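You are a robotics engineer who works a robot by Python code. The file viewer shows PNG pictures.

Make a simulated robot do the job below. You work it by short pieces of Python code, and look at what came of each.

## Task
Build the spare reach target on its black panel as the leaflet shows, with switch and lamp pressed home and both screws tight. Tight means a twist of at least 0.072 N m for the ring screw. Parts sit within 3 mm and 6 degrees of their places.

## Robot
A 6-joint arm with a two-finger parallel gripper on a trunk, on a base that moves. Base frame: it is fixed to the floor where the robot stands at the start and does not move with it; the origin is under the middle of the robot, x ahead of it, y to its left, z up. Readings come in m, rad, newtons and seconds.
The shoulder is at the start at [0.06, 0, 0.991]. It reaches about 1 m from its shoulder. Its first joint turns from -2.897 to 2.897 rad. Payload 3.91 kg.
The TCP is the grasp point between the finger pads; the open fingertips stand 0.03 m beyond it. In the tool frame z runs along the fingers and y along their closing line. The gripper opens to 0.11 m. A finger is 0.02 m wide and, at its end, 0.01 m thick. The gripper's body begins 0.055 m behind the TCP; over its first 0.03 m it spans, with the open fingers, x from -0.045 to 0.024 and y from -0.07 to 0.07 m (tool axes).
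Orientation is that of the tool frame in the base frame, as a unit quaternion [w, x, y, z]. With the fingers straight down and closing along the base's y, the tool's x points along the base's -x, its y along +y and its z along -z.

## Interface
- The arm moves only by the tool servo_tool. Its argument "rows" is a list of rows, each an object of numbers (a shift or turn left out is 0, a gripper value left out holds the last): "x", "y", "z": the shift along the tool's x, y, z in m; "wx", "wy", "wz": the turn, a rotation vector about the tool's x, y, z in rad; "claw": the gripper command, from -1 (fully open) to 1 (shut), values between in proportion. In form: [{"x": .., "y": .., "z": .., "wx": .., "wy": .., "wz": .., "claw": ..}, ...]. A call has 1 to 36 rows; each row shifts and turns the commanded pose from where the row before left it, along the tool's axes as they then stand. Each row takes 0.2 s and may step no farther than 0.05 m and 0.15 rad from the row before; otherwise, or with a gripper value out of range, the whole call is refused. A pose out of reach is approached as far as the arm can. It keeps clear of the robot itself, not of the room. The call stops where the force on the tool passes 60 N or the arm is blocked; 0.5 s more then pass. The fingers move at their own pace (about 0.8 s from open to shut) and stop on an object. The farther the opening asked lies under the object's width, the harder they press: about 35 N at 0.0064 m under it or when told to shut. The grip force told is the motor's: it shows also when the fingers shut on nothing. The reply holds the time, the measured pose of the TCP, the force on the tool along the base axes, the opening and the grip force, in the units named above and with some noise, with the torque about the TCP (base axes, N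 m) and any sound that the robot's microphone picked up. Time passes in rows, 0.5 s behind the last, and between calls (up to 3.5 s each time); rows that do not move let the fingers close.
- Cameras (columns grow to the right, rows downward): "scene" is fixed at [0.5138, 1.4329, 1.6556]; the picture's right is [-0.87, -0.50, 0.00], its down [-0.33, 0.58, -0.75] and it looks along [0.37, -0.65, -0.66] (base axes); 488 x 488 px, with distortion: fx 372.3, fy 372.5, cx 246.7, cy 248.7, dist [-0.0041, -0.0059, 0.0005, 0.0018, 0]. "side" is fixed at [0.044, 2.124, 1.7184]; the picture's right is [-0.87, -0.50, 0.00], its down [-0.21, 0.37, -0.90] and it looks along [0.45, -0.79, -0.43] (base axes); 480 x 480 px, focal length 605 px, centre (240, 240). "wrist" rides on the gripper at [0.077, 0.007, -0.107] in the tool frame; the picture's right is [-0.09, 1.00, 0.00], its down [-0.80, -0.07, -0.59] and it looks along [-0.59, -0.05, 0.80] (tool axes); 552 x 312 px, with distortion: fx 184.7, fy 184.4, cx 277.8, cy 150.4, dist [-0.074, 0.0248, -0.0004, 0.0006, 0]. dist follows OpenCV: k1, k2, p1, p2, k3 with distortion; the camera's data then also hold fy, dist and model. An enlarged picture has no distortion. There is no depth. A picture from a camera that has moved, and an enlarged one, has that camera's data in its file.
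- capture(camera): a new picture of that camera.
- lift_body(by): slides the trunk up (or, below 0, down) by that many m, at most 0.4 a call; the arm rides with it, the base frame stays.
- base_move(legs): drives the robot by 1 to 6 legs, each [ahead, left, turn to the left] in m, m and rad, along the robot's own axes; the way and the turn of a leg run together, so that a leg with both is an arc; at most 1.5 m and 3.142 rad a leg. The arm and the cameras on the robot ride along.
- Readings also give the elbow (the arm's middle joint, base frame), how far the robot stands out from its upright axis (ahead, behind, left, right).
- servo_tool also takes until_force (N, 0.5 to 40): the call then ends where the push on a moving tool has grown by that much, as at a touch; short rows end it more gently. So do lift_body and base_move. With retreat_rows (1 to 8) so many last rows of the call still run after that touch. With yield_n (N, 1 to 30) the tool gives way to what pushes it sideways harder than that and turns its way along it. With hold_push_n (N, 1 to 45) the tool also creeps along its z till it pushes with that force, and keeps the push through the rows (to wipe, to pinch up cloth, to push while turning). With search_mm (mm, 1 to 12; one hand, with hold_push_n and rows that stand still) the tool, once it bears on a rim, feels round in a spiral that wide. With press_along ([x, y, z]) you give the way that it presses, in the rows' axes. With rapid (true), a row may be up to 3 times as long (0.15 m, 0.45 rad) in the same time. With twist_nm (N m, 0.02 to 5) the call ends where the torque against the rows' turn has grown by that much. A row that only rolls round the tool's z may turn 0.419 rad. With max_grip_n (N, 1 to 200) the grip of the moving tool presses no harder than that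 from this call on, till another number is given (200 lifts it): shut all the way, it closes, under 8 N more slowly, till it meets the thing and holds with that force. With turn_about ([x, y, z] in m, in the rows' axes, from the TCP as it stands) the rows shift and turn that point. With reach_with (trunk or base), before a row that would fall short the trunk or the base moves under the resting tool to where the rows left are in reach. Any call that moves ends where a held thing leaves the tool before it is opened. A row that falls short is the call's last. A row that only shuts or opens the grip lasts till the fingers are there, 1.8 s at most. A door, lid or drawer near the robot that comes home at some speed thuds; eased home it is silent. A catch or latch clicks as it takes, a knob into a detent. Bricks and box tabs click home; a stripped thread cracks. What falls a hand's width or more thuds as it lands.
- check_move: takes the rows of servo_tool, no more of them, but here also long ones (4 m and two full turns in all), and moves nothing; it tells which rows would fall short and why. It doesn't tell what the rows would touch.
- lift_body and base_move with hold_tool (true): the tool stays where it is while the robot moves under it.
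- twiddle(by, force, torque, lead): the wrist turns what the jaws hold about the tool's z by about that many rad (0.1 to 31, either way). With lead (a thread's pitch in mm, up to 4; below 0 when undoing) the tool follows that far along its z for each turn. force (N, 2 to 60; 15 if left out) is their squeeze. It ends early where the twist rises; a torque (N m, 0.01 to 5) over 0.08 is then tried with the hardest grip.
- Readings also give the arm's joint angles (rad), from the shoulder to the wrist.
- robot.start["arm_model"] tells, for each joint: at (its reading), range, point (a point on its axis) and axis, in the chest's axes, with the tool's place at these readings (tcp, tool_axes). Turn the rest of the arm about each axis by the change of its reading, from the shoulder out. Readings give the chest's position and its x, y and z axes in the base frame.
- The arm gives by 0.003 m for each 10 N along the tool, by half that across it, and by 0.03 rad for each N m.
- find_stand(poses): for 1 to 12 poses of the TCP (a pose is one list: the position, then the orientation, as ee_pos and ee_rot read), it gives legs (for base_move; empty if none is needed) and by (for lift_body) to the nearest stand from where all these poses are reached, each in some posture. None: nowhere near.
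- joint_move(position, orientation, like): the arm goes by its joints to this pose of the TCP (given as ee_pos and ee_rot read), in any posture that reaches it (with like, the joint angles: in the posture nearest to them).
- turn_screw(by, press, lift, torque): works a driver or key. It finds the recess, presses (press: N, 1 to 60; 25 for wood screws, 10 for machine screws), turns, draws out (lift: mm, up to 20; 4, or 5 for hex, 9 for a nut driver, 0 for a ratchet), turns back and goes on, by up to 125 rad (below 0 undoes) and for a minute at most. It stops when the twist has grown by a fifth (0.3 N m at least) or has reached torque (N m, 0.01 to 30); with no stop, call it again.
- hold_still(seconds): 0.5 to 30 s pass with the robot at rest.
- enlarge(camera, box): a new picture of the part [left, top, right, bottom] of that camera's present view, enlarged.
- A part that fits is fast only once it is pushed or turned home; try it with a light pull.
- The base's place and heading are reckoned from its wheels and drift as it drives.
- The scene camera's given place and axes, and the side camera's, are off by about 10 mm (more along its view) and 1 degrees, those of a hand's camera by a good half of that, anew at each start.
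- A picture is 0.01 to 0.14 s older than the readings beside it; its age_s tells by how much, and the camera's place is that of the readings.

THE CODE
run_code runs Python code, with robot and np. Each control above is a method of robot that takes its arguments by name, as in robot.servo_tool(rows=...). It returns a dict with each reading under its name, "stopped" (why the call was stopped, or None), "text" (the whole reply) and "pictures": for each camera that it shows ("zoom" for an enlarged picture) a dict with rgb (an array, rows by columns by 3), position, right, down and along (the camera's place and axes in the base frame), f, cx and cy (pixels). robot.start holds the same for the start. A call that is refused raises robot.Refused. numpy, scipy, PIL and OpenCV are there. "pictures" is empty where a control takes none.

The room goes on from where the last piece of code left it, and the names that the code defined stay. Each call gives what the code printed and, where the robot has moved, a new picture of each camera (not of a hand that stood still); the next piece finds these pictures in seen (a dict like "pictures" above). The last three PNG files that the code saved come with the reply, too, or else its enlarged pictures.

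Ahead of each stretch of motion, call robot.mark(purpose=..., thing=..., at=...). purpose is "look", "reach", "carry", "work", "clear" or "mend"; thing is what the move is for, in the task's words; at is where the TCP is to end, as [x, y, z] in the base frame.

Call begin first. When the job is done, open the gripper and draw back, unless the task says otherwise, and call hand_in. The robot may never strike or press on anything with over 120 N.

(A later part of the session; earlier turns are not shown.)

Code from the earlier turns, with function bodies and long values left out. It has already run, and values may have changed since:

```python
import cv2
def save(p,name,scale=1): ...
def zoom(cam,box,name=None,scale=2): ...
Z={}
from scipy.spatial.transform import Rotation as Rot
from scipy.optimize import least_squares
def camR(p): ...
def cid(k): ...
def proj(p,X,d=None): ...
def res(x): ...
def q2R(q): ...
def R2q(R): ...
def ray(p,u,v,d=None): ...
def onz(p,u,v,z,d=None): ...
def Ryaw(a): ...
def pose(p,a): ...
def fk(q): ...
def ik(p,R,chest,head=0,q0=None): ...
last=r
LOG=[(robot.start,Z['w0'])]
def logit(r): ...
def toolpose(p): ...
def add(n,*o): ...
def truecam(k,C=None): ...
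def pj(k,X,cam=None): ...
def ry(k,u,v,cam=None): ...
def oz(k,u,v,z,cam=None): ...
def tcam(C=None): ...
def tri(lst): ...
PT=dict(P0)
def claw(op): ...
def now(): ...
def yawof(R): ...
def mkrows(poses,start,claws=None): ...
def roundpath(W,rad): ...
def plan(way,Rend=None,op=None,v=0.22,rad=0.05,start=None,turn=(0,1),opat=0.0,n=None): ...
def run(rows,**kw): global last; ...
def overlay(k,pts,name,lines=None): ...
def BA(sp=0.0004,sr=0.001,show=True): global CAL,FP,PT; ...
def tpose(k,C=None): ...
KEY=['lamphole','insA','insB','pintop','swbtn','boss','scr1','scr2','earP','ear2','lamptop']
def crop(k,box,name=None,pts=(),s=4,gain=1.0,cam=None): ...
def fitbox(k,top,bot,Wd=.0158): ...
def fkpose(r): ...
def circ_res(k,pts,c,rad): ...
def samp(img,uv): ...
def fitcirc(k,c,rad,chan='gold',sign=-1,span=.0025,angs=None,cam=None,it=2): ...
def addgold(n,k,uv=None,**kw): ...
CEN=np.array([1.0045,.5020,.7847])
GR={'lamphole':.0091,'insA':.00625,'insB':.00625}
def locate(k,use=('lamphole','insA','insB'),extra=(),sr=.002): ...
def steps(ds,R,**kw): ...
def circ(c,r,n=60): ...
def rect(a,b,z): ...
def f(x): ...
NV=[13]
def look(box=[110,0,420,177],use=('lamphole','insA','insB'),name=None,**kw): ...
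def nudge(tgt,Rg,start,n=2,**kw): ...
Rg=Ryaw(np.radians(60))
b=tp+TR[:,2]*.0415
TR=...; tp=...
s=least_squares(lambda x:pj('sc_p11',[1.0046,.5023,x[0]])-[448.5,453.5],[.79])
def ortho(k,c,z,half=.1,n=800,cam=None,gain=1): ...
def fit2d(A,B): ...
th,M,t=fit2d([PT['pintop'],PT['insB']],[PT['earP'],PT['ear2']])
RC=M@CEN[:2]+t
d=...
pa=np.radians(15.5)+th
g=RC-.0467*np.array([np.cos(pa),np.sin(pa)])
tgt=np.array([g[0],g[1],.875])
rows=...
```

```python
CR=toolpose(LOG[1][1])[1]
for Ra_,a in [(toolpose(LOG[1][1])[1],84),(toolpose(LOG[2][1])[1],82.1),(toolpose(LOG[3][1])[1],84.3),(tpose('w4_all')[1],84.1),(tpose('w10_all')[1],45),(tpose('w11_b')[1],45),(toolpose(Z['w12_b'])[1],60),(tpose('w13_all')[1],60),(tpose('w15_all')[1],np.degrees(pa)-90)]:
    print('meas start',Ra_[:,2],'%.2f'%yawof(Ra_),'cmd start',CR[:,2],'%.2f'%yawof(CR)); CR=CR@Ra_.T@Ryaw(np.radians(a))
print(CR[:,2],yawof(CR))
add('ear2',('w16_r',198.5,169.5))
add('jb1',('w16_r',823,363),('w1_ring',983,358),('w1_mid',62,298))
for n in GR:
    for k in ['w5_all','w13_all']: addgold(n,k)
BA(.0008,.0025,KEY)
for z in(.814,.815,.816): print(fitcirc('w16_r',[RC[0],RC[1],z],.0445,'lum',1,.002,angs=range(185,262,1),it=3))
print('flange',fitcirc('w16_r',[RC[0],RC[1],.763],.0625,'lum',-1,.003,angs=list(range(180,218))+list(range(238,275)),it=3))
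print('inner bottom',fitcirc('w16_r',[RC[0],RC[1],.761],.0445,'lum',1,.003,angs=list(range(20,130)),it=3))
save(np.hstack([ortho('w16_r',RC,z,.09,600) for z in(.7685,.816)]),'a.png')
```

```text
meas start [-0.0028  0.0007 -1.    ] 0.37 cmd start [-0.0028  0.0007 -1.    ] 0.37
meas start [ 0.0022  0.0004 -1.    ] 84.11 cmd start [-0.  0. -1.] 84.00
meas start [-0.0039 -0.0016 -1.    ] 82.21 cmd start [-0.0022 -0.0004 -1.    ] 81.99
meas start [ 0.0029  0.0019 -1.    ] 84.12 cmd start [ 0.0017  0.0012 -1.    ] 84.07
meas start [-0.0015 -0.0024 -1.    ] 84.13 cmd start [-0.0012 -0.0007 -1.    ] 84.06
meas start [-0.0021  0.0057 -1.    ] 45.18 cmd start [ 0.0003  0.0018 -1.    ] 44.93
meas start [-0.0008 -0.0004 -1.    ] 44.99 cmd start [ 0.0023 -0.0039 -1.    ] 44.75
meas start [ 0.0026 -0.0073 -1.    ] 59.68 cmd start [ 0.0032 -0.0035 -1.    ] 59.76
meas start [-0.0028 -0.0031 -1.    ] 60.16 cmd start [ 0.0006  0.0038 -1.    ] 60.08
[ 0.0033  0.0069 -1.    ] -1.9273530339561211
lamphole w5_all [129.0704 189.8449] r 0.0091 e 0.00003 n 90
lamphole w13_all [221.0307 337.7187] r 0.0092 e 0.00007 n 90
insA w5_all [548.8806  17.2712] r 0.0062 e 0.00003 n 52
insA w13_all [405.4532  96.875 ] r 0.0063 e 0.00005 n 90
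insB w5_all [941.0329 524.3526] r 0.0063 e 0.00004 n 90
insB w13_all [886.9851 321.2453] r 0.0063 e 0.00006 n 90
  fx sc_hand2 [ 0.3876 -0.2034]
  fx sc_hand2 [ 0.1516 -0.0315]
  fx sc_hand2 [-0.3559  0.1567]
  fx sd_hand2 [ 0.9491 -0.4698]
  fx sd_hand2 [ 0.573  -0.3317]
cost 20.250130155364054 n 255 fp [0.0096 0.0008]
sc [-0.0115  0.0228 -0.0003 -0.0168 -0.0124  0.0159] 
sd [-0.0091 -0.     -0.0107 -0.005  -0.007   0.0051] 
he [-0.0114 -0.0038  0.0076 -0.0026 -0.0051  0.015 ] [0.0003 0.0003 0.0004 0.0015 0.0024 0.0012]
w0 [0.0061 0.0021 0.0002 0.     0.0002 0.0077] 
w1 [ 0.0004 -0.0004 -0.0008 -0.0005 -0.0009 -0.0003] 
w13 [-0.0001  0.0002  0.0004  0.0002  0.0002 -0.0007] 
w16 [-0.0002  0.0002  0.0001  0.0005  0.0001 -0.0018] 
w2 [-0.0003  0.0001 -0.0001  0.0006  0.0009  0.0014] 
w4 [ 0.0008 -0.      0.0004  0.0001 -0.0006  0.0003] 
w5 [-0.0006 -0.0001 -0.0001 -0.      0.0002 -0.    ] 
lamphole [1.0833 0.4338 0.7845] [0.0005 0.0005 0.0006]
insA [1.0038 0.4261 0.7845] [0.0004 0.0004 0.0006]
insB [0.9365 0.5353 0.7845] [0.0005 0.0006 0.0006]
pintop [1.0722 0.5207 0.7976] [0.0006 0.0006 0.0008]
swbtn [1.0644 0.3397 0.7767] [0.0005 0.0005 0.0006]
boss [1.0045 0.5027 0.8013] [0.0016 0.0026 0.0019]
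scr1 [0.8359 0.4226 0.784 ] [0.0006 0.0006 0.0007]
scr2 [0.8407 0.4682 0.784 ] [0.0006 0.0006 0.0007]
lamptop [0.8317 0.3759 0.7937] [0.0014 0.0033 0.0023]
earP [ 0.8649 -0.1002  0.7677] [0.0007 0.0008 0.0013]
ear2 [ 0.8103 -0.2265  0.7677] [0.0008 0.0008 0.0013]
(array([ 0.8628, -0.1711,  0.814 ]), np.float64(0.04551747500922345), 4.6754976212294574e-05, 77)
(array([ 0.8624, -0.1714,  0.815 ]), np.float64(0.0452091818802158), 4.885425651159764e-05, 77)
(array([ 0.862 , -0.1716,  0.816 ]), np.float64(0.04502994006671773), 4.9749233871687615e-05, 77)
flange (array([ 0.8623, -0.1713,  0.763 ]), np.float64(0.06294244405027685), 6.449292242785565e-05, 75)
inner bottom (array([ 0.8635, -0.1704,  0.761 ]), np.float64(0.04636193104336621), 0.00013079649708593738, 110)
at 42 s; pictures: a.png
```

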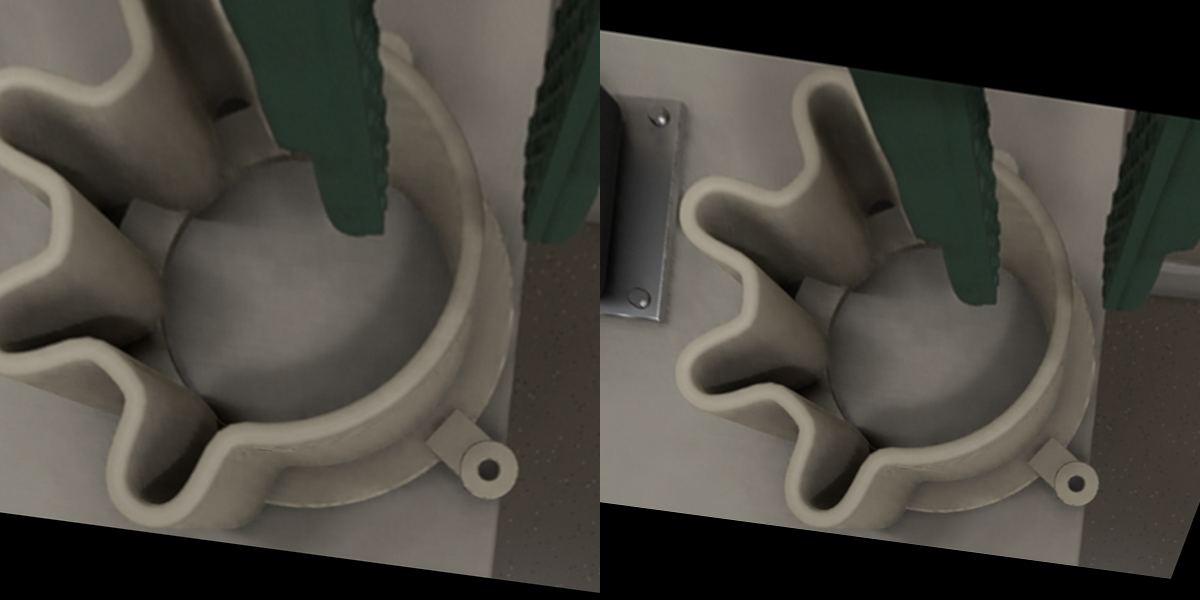

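```python
CEN=np.array([1.0049,.5020,.7845]); ZP=.7845
def run(rows,**kw):
    global last,CR
    r=robot.servo_tool(rows=rows,**kw); last=r; logit(r); p,R=toolpose(LOG[-1][1])
    for row in rows: CR=CR@Rot.from_rotvec([row.get('wx',0),row.get('wy',0),row.get('wz',0)]).as_matrix()
    show(r); print('  cam-based',p,'yaw %.2f'%yawof(R),'z',R[:,2]); return r
def show(r):
    skip=('elbow','trunk','robot x','stands','chest')
    print(' | '.join(l for l in r['text'].split('\n') if not l.startswith(skip)))
RC=np.array([.8623,-.1712]); pa=np.radians(88.1)
g=RC-.04645*np.array([np.cos(pa),np.sin(pa)]); tgt=np.array([g[0],g[1],.826])
tp,TR=tpose('w16_r')
rows=plan([tgt+[0,0,.025],tgt],Ryaw(pa-np.pi/2),op=.02,v=.1,rad=.015,start=(tp,CR),turn=(0,.5))
run(rows)
Z['w17_r']=zoom('wrist',[210,0,490,160],'a.png')
tc=tcam()
print(fitcirc('w17_r',[0,.0465,.010],.045,'lum',1,.003,angs=range(275,350,1),it=3,cam=tc))
```

```text
t: 42.8 | ee_pos: [0.8621, -0.2195, 0.8254] | ee_rot: [0.0, 0.015, 1.0, 0.001] | ft_force: [-0.5, -0.3, 0.0] | ft_torque: [-0.01, 0.03, -0.01] | opening: 0.0195 | grasp_force: 0.0 | joint angles: [0.775, 0.986, 0.0, 1.164, 0.0, 0.991, -0.738] | joints allow a turn about the tool's z of: [3.665, -2.269]
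  cam-based [ 0.8614 -0.2194  0.8255] yaw -1.76 z [-0.0023  0.0028 -1.    ]
(array([-0.0001,  0.0474,  0.01  ]), np.float64(0.045514881597084174), 5.129788296880794e-05, 75)
at 43 s; pictures: scene, wrist, side, a.png
```

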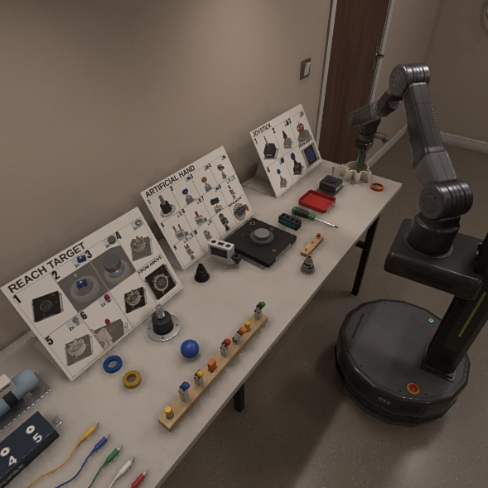

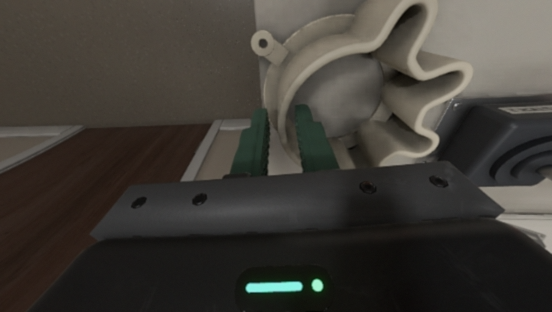

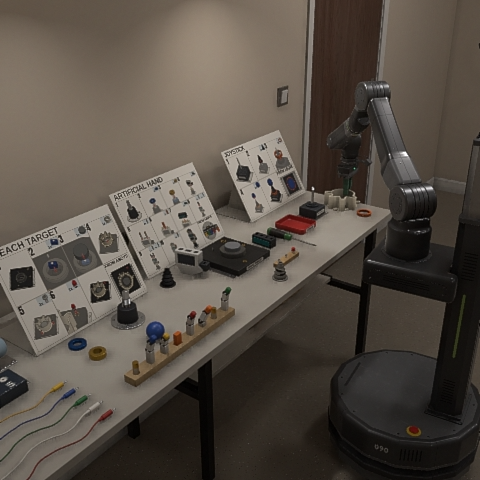

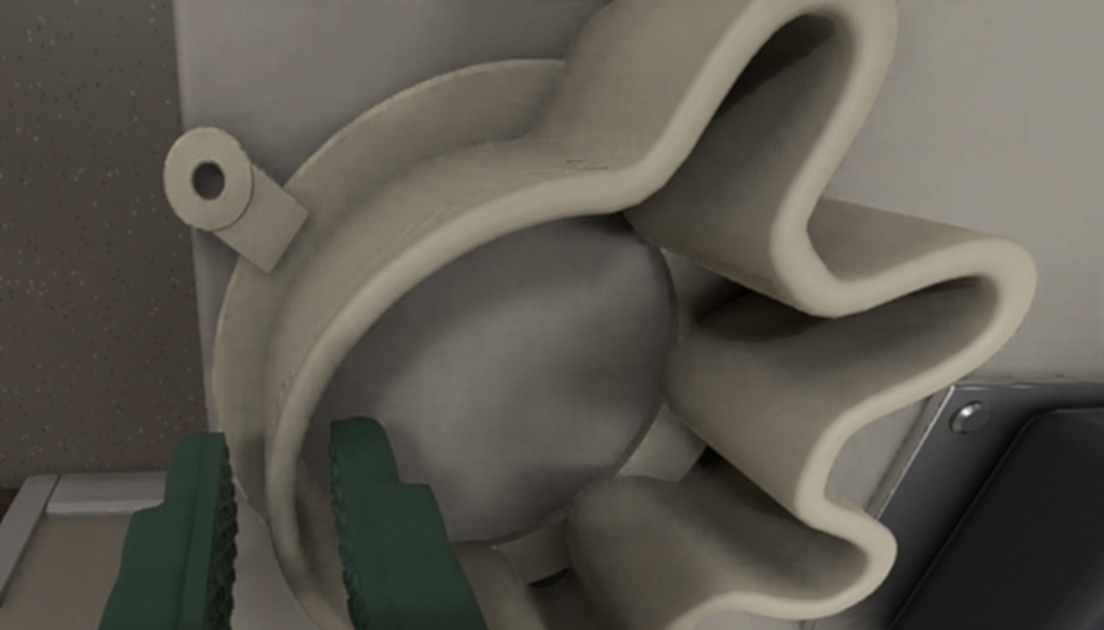

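```python
run([dict(y=.0005),dict(claw=1.0)])
Z['w18_r']=zoom('wrist',[210,0,490,160],'a.png'); Z['w18_e']=zoom('wrist',[225,15,317,67]); Z['sc_r18']=zoom('scene',[320,125,400,205],'c.png'); Z['sd_r18']=zoom('side',[305,170,385,250])
def ringinhand(k,ke,zb):
    e=fitcirc(ke,oz(k,208,180,zb-.007,tc),.0029,'lum',1,.0012,it=3,cam=tc)
    t=fitcirc(k,[0,.0465,zb-.055],.045,'lum',1,.003,angs=range(290,350,1),it=3,cam=tc)
    fl=fitcirc(k,[0,.0465,zb-.0025],.063,'lum',-1,.003,angs=list(range(280,302))+list(range(325,360)),it=3,cam=tc)
    print('ear',e,'\ntop',t,'\nflange',fl); return e[0]
eB=ringinhand('w18_r','w18_e',.065)
```

```text
t: 43.7 | ee_pos: [0.8636, -0.2182, 0.8262] | ee_rot: [-0.001, 0.015, 1.0, 0.001] | ft_force: [1.0, -0.5, 0.3] | ft_torque: [-0.03, -0.01, 0.01] | opening: 0.0052 | grasp_force: 35.1 | joint angles: [0.775, 0.984, 0.0, 1.166, 0.0, 0.991, -0.737] | joints allow a turn about the tool's z of: [3.665, -2.269]
  cam-based [ 0.862  -0.2178  0.8247] yaw -1.84 z [-0.002   0.0025 -1.    ]
ear (array([ 0.0496, -0.0094,  0.058 ]), np.float64(0.0033638450793261583), 9.944299000160797e-05, 90) 
top (array([0.001 , 0.0472, 0.01  ]), np.float64(0.044356293018256464), 4.199841780998248e-05, 60) 
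flange (array([-0.    ,  0.0478,  0.0625]), np.float64(0.06300148159849098), 5.8563793271154685e-05, 57)
at 44 s; pictures: scene, wrist, side, a.png, c.png
```

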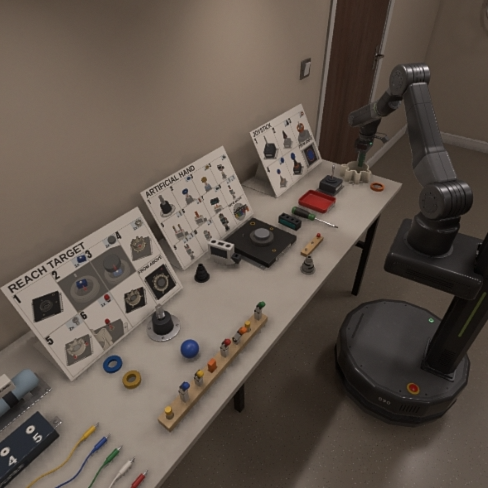

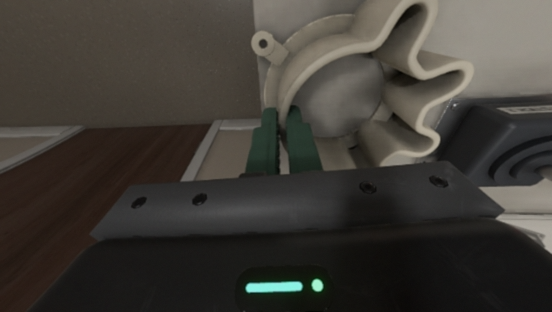

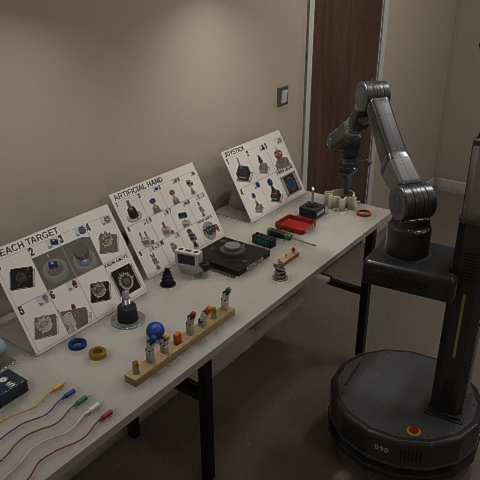

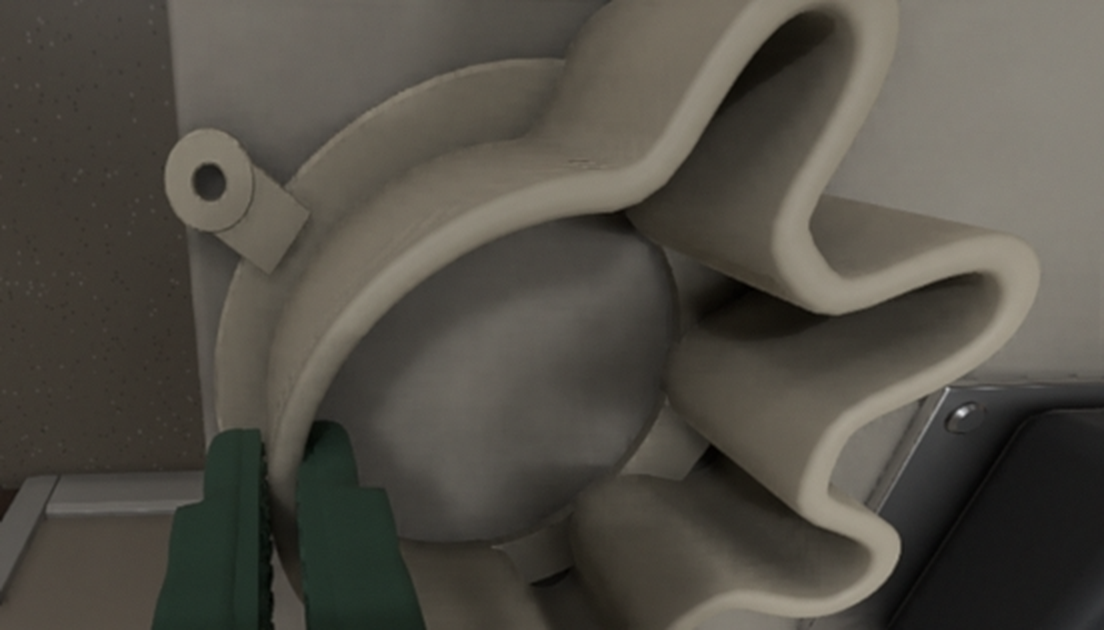

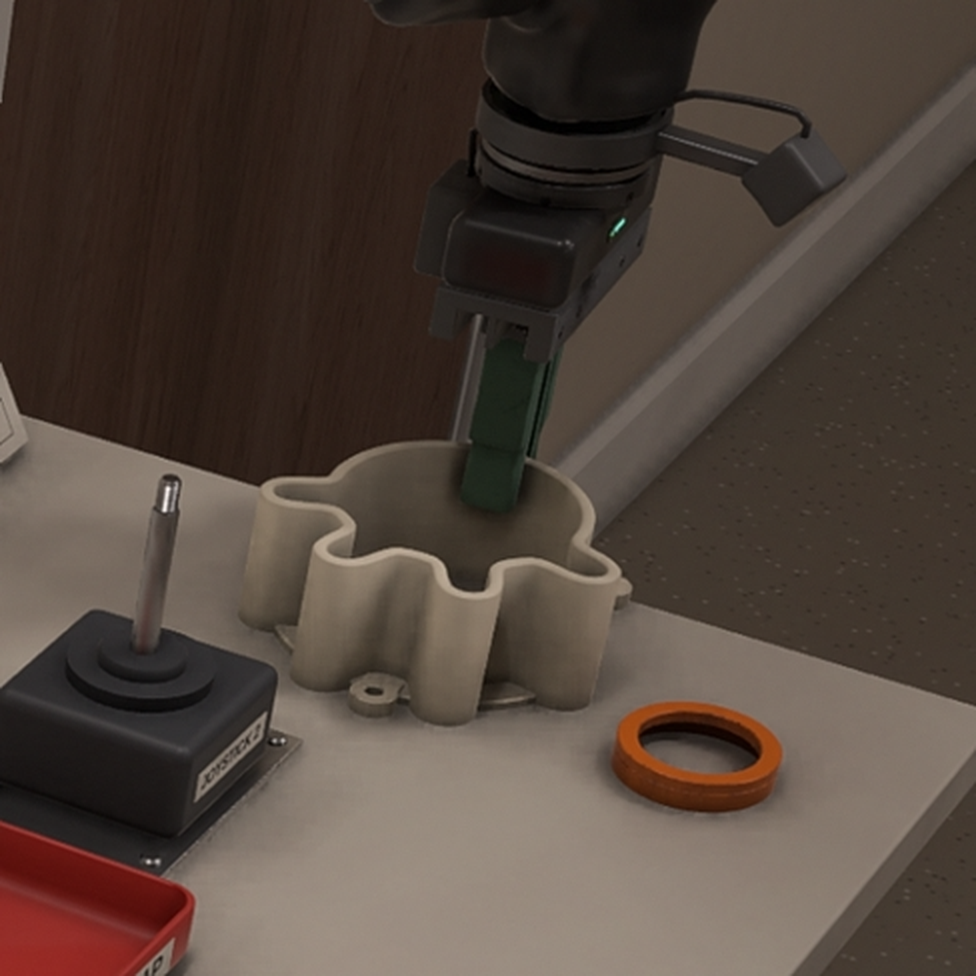

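```python
Rg=Ryaw(np.radians(15.5-90-.3)); g=CEN-Rg@np.array([0,.0476,0]); tgt=np.array([g[0],g[1],.892])
robot.mark(purpose='carry',thing='ring',at=[float(g[0]),float(g[1]),.8495])
p0,_=now()
rows=plan([p0+[0,0,.17],[.89,.12,.995],tgt+[0,0,.065],tgt],Rg,rad=.07,start=(p0,CR),turn=(.15,.9),v=.22)
print(len(rows),robot.check_move(rows=rows)['text'])
run(rows)
Z['w19_r']=zoom('wrist',[210,0,490,160],'a.png'); Z['w19_e']=zoom('wrist',[225,15,317,67]); Z['sc_r19']=zoom('scene',[222,185,302,265],'b.png'); Z['sd_r19']=zoom('side',[195,200,275,280],'c.png')
eB=ringinhand('w19_r','w19_e',.065)
```

```text
26 every row is in reach
t: 49.9 | ee_pos: [0.9575, 0.4894, 0.8936] | ee_rot: [0.001, 0.604, 0.797, -0.001] | ft_force: [0.1, 0.4, -1.7] | ft_torque: [-0.03, 0.08, 0.0] | opening: 0.0052 | grasp_force: 34.8 | joint angles: [-0.572, 0.761, 0.0, 1.379, -0.002, 0.998, 1.88] | joints allow a turn about the tool's z of: [1.047, -4.887]
  cam-based [0.9571 0.4906 0.8954] yaw -74.41 z [ 0.0019  0.0002 -1.    ]
ear (array([ 0.0495, -0.0098,  0.058 ]), np.float64(0.00343819147462723), 8.91665904808592e-05, 90) 
top (array([0.0009, 0.0474, 0.01  ]), np.float64(0.04446178755104072), 3.1242930064713514e-05, 60) 
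flange (array([0.0006, 0.0474, 0.0625]), np.float64(0.06259588868887518), 4.778341727836033e-05, 57)
at 50 s; pictures: scene, wrist, side, a.png, b.png, c.png
```

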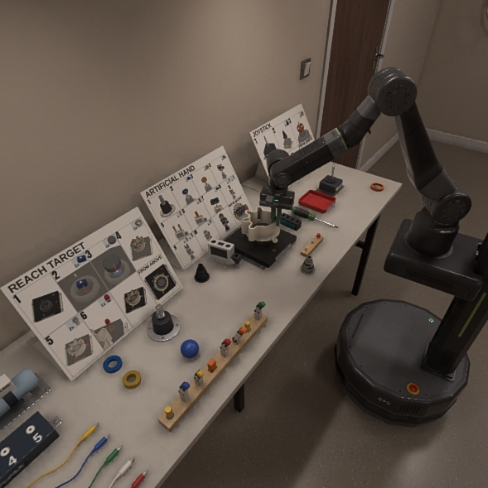

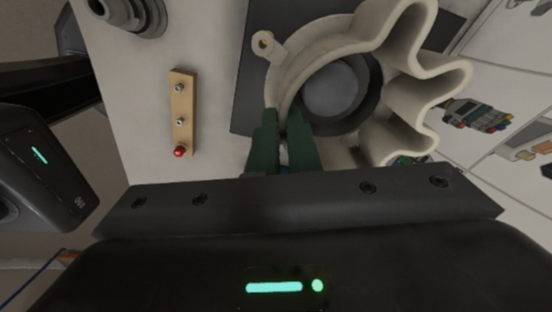

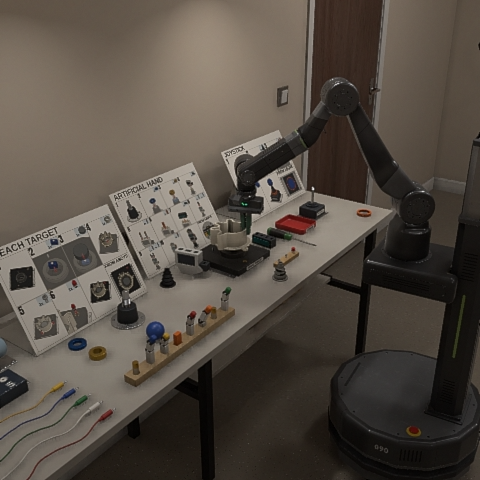

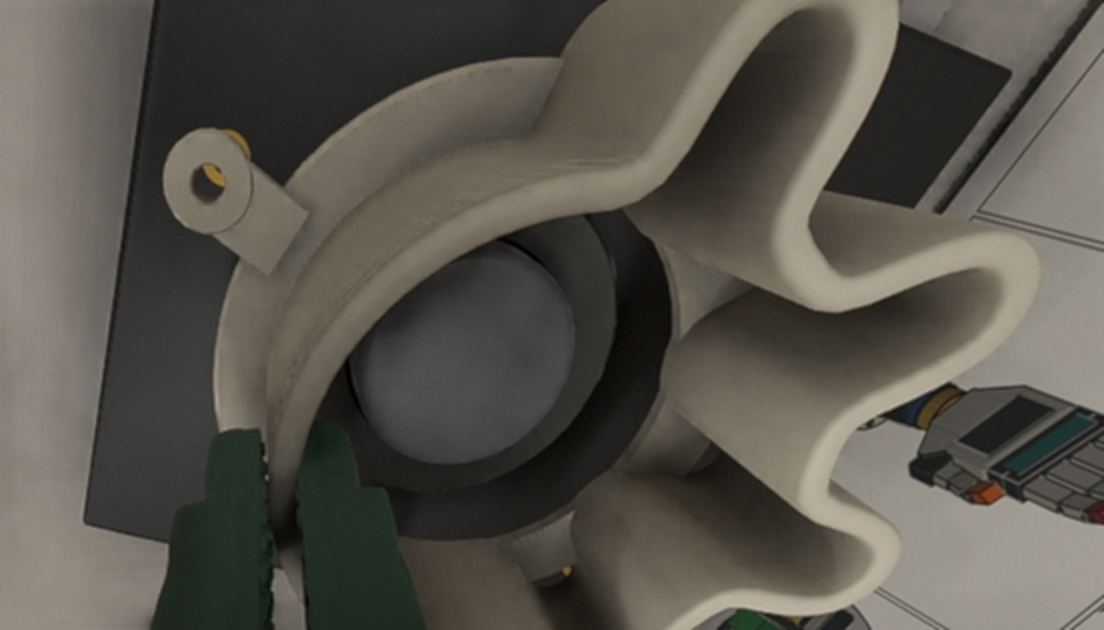

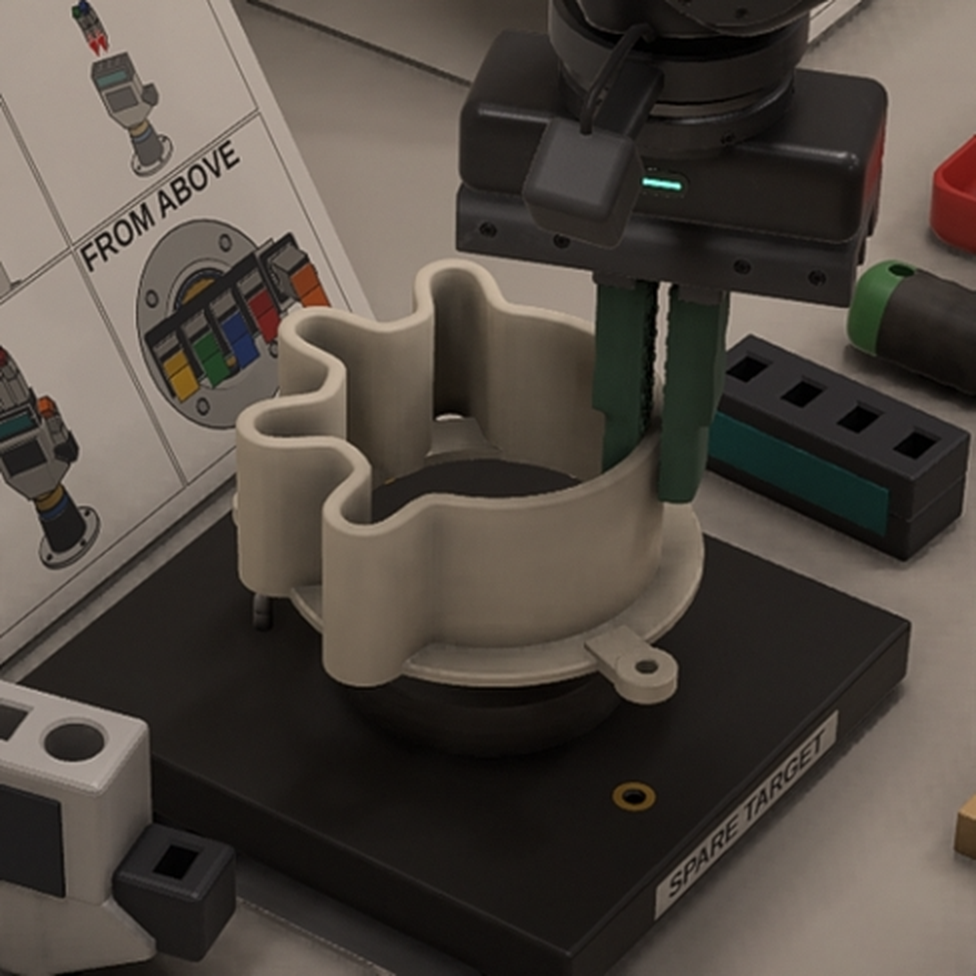

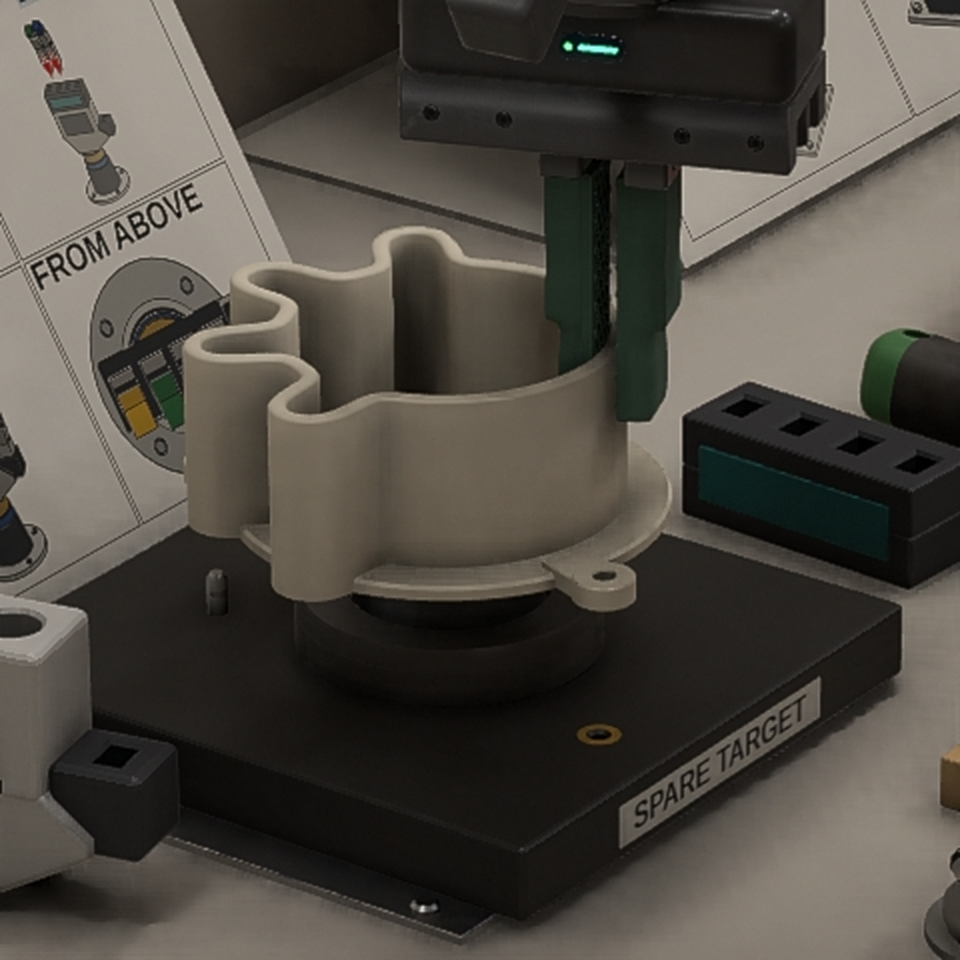

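```python
Z['w19_s']=zoom('wrist',[110,70,280,166],'a.png')
print('earB by fixed cams',tri([('sc_r19',647,666),('sd_r19',604,575.5)]))
tp,TR=tpose('w19_r'); print('earB by hand',tp+TR@eB, 'insB',PT['insB'])
for k,an in[('w4_all',range(100,440,3)),('w5_all',range(150,390,3)),('w13_all',range(150,330,3))]:
    print(k,fitcirc(k,[CEN[0],CEN[1],.8013],.0425,'lum',-1,.002,angs=an,it=3))
print(fitcirc('w19_r',[CEN[0],CEN[1],.8013],.0425,'lum',-1,.003,angs=range(-100,40,2),it=3))
crop('w19_r',[330,190,700,550],'b.png',list(circ([CEN[0],CEN[1],.8013],.0425))+list(circ(PT['insB'],.00625)),s=2,gain=2);
```

```text
earB by fixed cams [0.9349 0.5352 0.8343]
earB by hand [0.9345 0.5356 0.8374] insB [0.9365 0.5353 0.7845]
w4_all (array([1.0048, 0.5022, 0.8013]), np.float64(0.042815140283392804), 7.074059651624928e-05, 114)
w5_all (array([1.0049, 0.5023, 0.8013]), np.float64(0.042911808259977736), 5.5717350273983696e-05, 80)
w13_all (array([1.0049, 0.5021, 0.8013]), np.float64(0.042794401073876144), 5.4298889719705395e-05, 60)
(array([1.0051, 0.5022, 0.8013]), np.float64(0.04365328612116615), 9.933839928630284e-05, 70)
at 50 s; pictures: a.png, b.png
```

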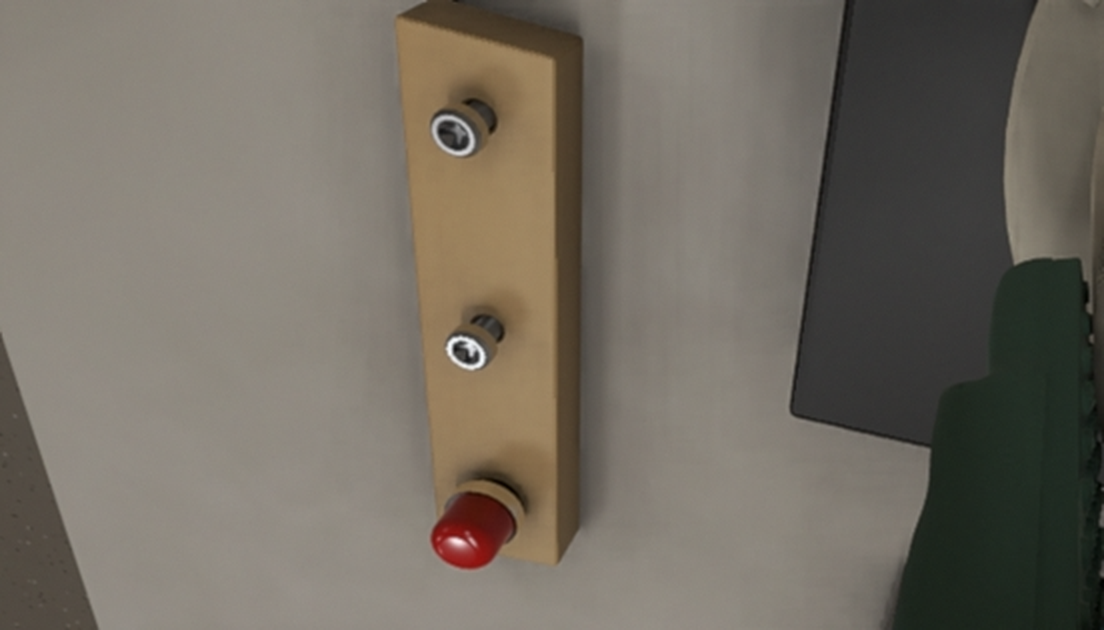

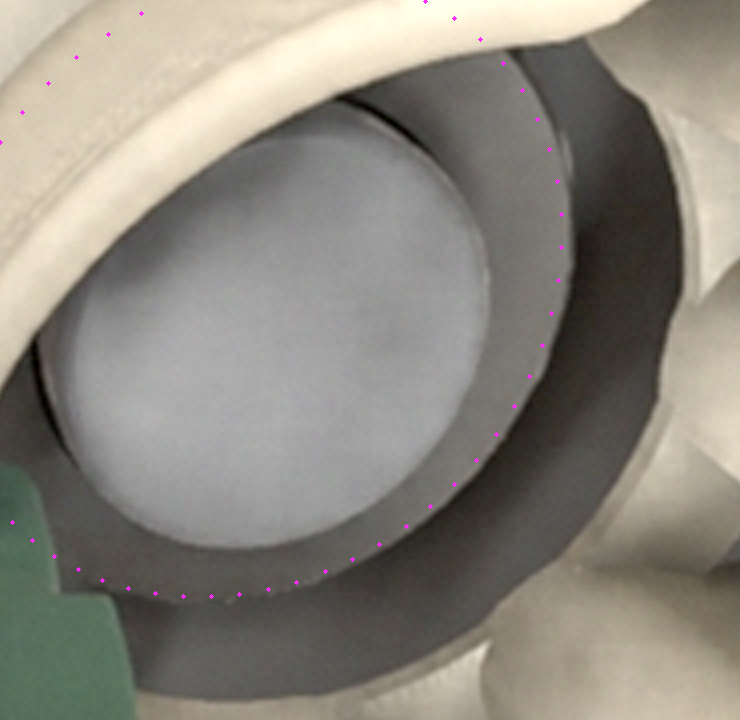

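```python
add('scr1',('w19_s',466.5,352)); add('scr2',('w19_s',454,134)); add('pFR',('w19_s',790,414))
u=pj('w19_e',eB,tc); add('earB19',('w19_e',float(u[0]),float(u[1])),('sc_r19',647,666),('sd_r19',604,575.5))
BA(.0008,.0025,KEY+['earB19']); tc=tcam()
tp,TR=tpose('w19_r'); print(tp,yawof(TR),TR[:,2],'ear in tool',TR.T@(PT['earB19']-tp))
for k,an in[('w4_all',range(100,440,3)),('w5_all',range(150,390,3))]: print(fitcirc(k,[CEN[0],CEN[1],PT['insB'][2]+.0168],.0425,'lum',-1,.002,angs=an,it=3))
print(fitcirc('w19_r',[CEN[0],CEN[1],PT['insB'][2]+.0168],.0425,'lum',-1,.003,angs=range(-100,40,2),it=3))
ze=PT['earB19'][2]
for dz in(.0045,.003): print('flange',fitcirc('w19_r',[CEN[0],CEN[1],ze-dz],.063,'lum',-1,.004,angs=list(range(106,140))+list(range(164,186)),it=3))
for dz in(.007,.005): print('inner',fitcirc('w19_r',[CEN[0],CEN[1],ze-dz],.045,'lum',1,.004,angs=list(range(-110,40)),it=3))
```

```text
fx sc_hand2 [ 0.3721 -0.241 ]
  fx sc_hand2 [ 0.1161 -0.032 ]
  fx sc_hand2 [-0.4478  0.1062]
  fx sd_hand2 [ 0.9427 -0.4908]
  fx sd_hand2 [ 0.5152 -0.384 ]
cost 21.653897886094253 n 273 fp [0.0096 0.0008]
sc [-0.0121  0.023   0.0003 -0.0166 -0.0124  0.0162] 
sd [-0.01    0.0002 -0.0099 -0.0049 -0.0068  0.0054] 
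he [-0.0114 -0.0039  0.0076 -0.0031 -0.0048  0.0147] [0.0003 0.0002 0.0003 0.0014 0.0023 0.0011]
w0 [ 0.0062  0.0018  0.0002 -0.0001  0.0002  0.0081] 
w1 [ 0.0004 -0.0005 -0.0006 -0.0008 -0.0008 -0.0003] 
w13 [-0.0002  0.0002  0.0005  0.0002  0.0003 -0.0006] 
w16 [-0.0002  0.0002  0.0001  0.0005  0.0001 -0.0018] 
w19 [ 0.0004 -0.0001 -0.0005  0.0003 -0.001   0.    ] 
w2 [-0.0003  0.0001 -0.      0.001   0.0009  0.0015] 
w4 [ 0.0007  0.0001  0.0005  0.0002 -0.0005  0.0002] 
w5 [-0.0007 -0.      0.      0.      0.0003 -0.    ] 
lamphole [1.0832 0.4339 0.7846] [0.0005 0.0004 0.0006]
insA [1.0036 0.4262 0.7846] [0.0004 0.0004 0.0006]
insB [0.9363 0.5354 0.7846] [0.0005 0.0005 0.0006]
pintop [1.072  0.5208 0.7977] [0.0006 0.0006 0.0008]
swbtn [1.0643 0.3397 0.7767] [0.0004 0.0004 0.0006]
boss [1.0043 0.5028 0.8014] [0.0015 0.0026 0.0019]
scr1 [0.8358 0.4225 0.7842] [0.0005 0.0005 0.0006]
scr2 [0.8404 0.4684 0.7841] [0.0005 0.0005 0.0006]
lamptop [0.8315 0.3759 0.7939] [0.0014 0.0033 0.0023]
earP [ 0.8648 -0.1002  0.7678] [0.0007 0.0008 0.0013]
ear2 [ 0.8102 -0.2264  0.7678] [0.0008 0.0008 0.0013]
earB19 [0.9348 0.5352 0.8343] [0.0005 0.0005 0.0008]
[0.9574 0.4904 0.8949] -74.40681698247529 [ 0.0029  0.0005 -1.    ] ear in tool [ 0.0492 -0.01    0.0606]
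(array([1.0047, 0.5023, 0.8014]), np.float64(0.04282122610511215), 7.19084141841235e-05, 114)
(array([1.0048, 0.5024, 0.8014]), np.float64(0.042919397338072304), 5.236558124945695e-05, 80)
(array([1.0055, 0.5022, 0.8014]), np.float64(0.043543413585929384), 0.00011433438171060475, 70)
flange (array([1.0041, 0.503 , 0.8298]), np.float64(0.06363119455242695), 5.6708575596364774e-05, 56)
flange (array([1.0036, 0.5035, 0.8313]), np.float64(0.06305540784453995), 5.5491527225857984e-05, 56)
inner (array([1.0056, 0.5023, 0.8273]), np.float64(0.04566220730049936), 0.00016204170824565475, 150)
inner (array([1.0048, 0.5029, 0.8293]), np.float64(0.04511419918289797), 0.00016338756756962072, 150)
at 50 s; pictures: none, as the robot has not moved
```

```python
def rel(d,dyaw=0,n=2,tilt=(0,0)):
    Rg=Rot.from_rotvec([tilt[0],tilt[1],np.radians(dyaw)]).as_matrix()@CR
    return nudge(np.array(d,float),Rg,(np.zeros(3),CR),n)
run(rel([.0008,-.0002,-.022],-.5,3))
def ringlook(i):
    k='w%d_r'%i; Z[k]=zoom('wrist',[210,0,490,160],'a.png'); Z['w%d_e'%i]=zoom('wrist',[225,15,317,67]); Z['w%d_s'%i]=zoom('wrist',[100,70,280,172],'c.png')
    Z['sc_r%d'%i]=zoom('scene',[222,185,302,265],'b.png'); Z['sd_r%d'%i]=zoom('side',[195,200,275,280])
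    return ringinhand(k,'w%d_e'%i,.0676)
eB=ringlook(20)
```

```text
t: 50.9 | ee_pos: [0.9573, 0.4891, 0.8728] | ee_rot: [0.0, 0.608, 0.794, 0.0] | ft_force: [-0.2, 0.1, -1.0] | ft_torque: [-0.07, 0.11, 0.0] | opening: 0.0052 | grasp_force: 35.2 | joint angles: [-0.572, 0.796, 0.0, 1.396, -0.002, 0.949, 1.888] | joints allow a turn about the tool's z of: [1.047, -4.887]
  cam-based [0.9569 0.4894 0.8725] yaw -75.06 z [ 0.0019 -0.0008 -1.    ]
ear (array([ 0.0491, -0.01  ,  0.0606]), np.float64(0.0034861293975507923), 7.572893112492776e-05, 90) 
top (array([-0.0007,  0.0484,  0.0126]), np.float64(0.045505362063969663), 3.6216871699863706e-05, 60) 
flange (array([-0.0005,  0.0482,  0.0651]), np.float64(0.06365704362465625), 3.9692008091687936e-05, 57)
at 51 s; pictures: scene, wrist, side, a.png, c.png, b.png
```

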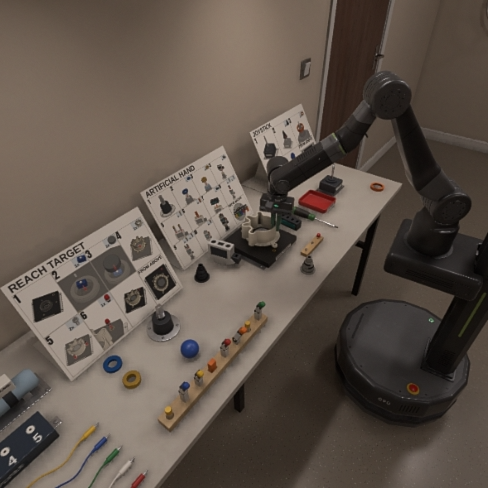

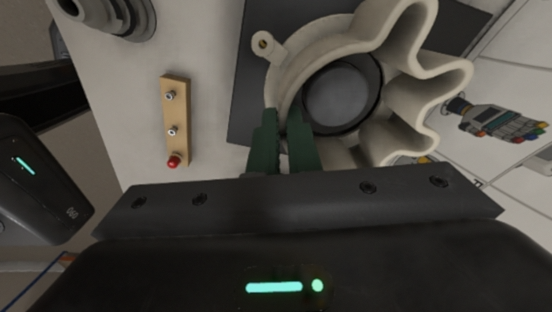

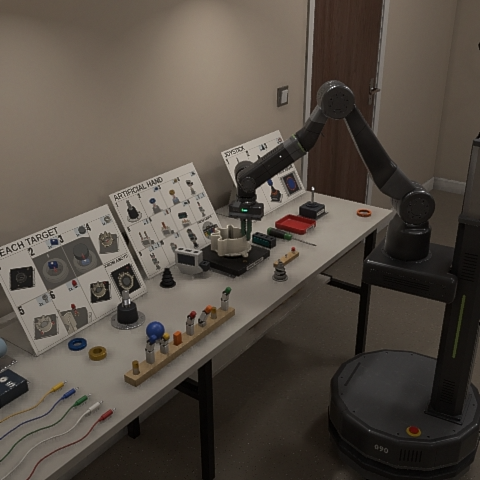

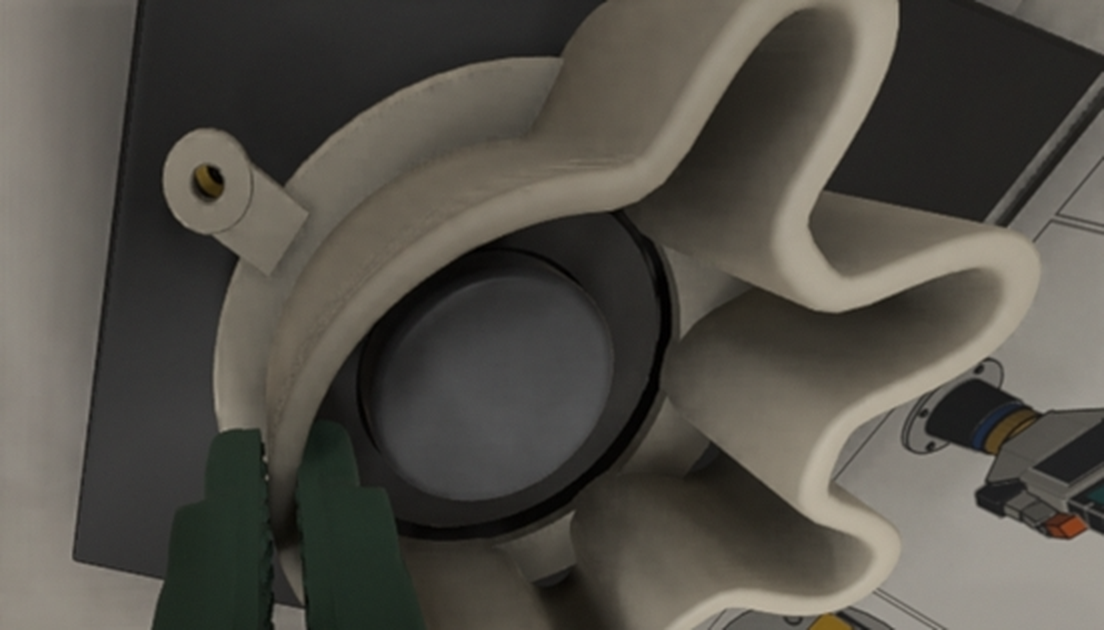

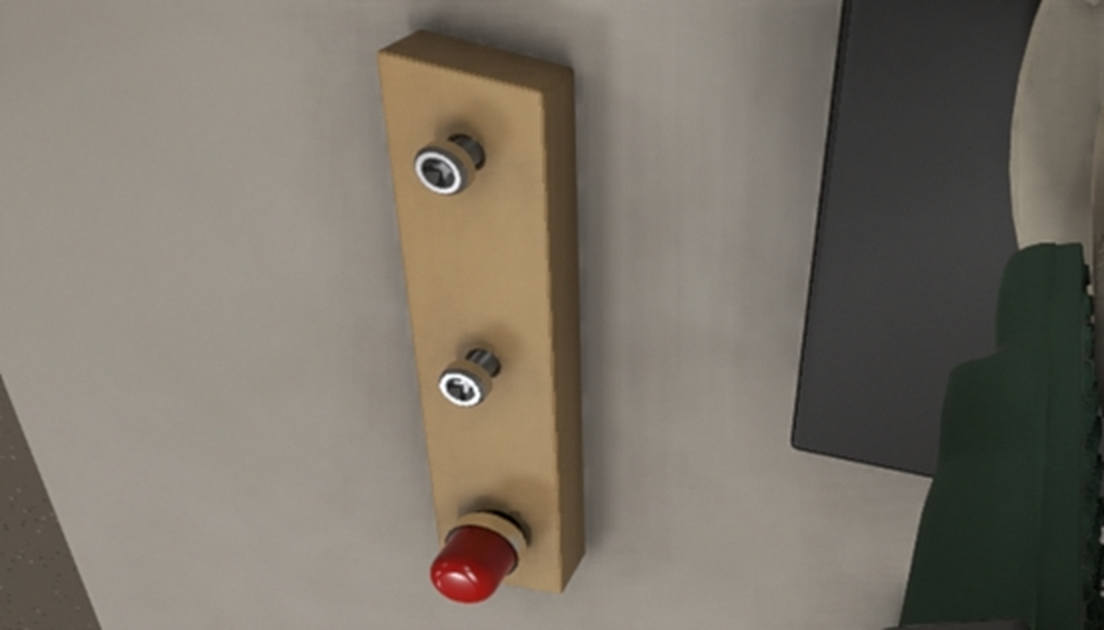

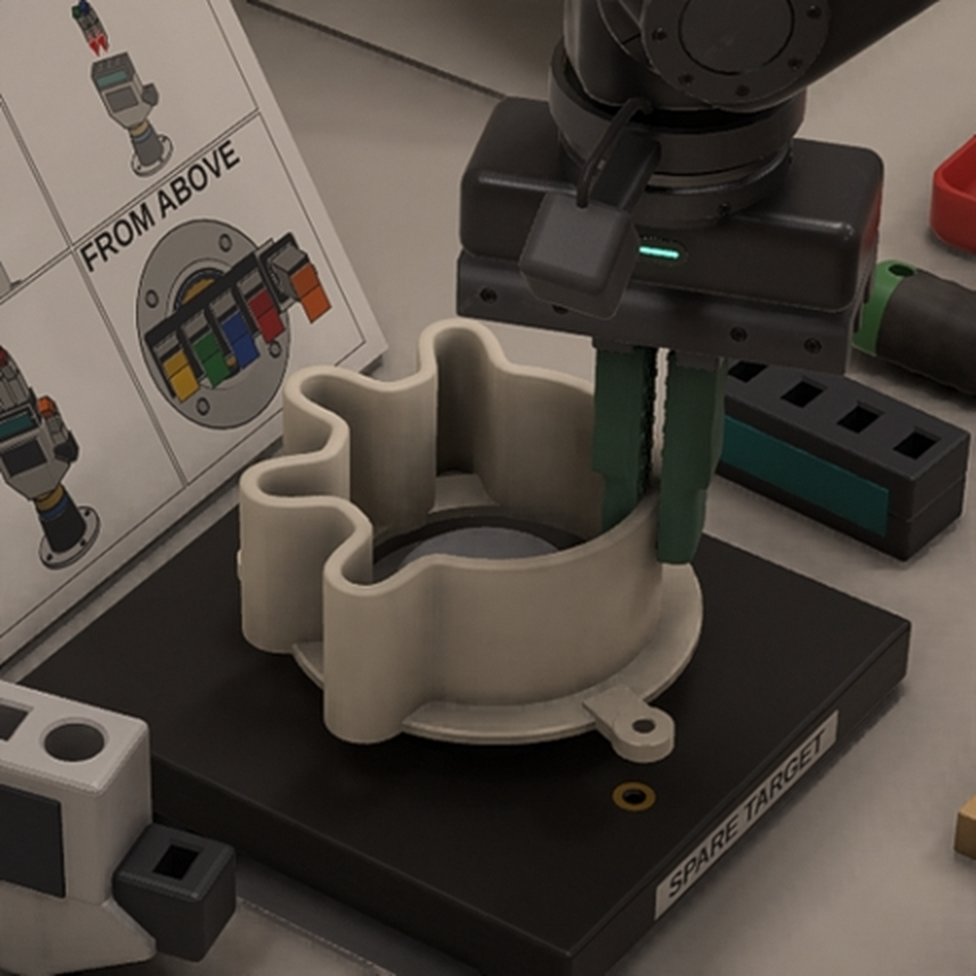

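```python
CEN=np.array([1.0048,.5023,.7846])
def ringpose(i,s1,s2,fr):
    k='w%d_s'%i
    tp,TR=locate(k,use=(),extra=[(k,PT['scr1'],s1),(k,PT['scr2'],s2),(k,PT['pFR'],fr)])
    e=tp+TR@eB; c=tp+TR@np.array([0,.0478,.064]); print('earB',e,'need',PT['insB']-e,'\ncentre',c,'need',CEN-c)
    print('boss',fitcirc('w%d_r'%i,[CEN[0],CEN[1],.8014],.0435,'lum',-1,.001,angs=range(-100,40,2),it=3))
    return tp,TR
tp,TR=ringpose(20,(460.5,388),(438.5,173.5),(791,447))
crop('w20_e',[330,220,560,440],'a.png',list(circ(PT['insB'],.003,24))+[PT['insB']],s=4,gain=1.5);
```

```text
located [0.9574 0.4901 0.8722] yaw -75.06 [ 0.0018 -0.0009 -1.    ] tip [0.9574 0.4901 0.8422] res [-0.2073  0.7769  0.3017 -0.4477 -0.0588 -0.3791]
earB [0.9351 0.5349 0.8115] need [ 0.0012  0.0005 -0.0269] 
centre [1.0036 0.5024 0.8083] need [ 0.0012 -0.0001 -0.0237]
boss (array([1.0053, 0.5027, 0.8014]), np.float64(0.043850053801569526), 0.00015735687431460074, 70)
at 51 s; pictures: a.png
```

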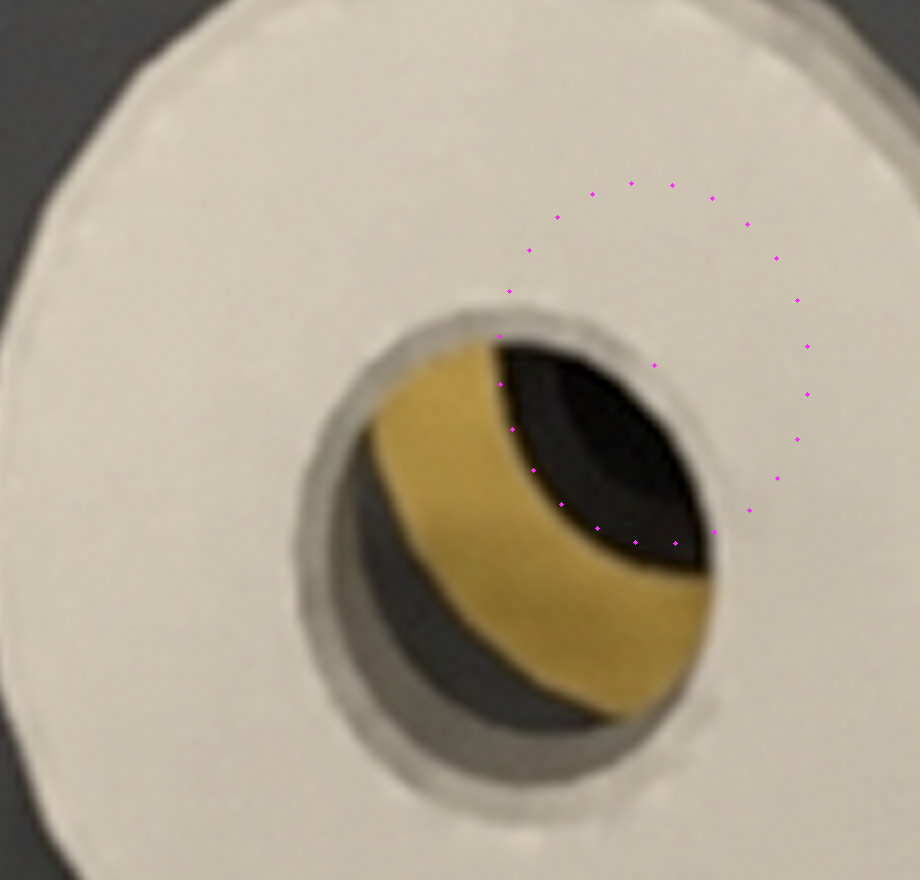

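```python
rows=rel([.0014,.0002,-.0015],-.2,1)
rows+=steps([[0,0,-.002]]*11,CR)
run(rows,until_force=4)
eB=ringlook(21)
```

```text
t: 54.0 | ee_pos: [0.9577, 0.491, 0.852] | ee_rot: [-0.001, 0.612, 0.791, 0.0] | ft_force: [-0.9, 0.0, 0.5] | ft_torque: [0.07, 0.05, 0.02] | opening: 0.0052 | grasp_force: 35.7 | joint angles: [-0.571, 0.833, 0.0, 1.398, 0.002, 0.908, 1.894] | joints allow a turn about the tool's z of: [1.047, -4.887] | stopped in row 12: the force on the tool changed by as much as was asked; the commanded pose now lies on the row's line, as far along as the tool got
  cam-based [0.958  0.4919 0.8514] yaw -75.38 z [-0.0011  0.0015 -1.    ]
ear (array([ 0.049 , -0.0097,  0.0606]), np.float64(0.003230453500789951), 1.4895686359227929e-05, 90) 
top (array([-0.0007,  0.0485,  0.0126]), np.float64(0.045620432465913234), 2.7819042285780887e-05, 60) 
flange (array([-0.0009,  0.0486,  0.0651]), np.float64(0.06412032249493091), 4.0736068670554904e-05, 57)
at 54 s; pictures: scene, wrist, side, a.png, c.png, b.png
```

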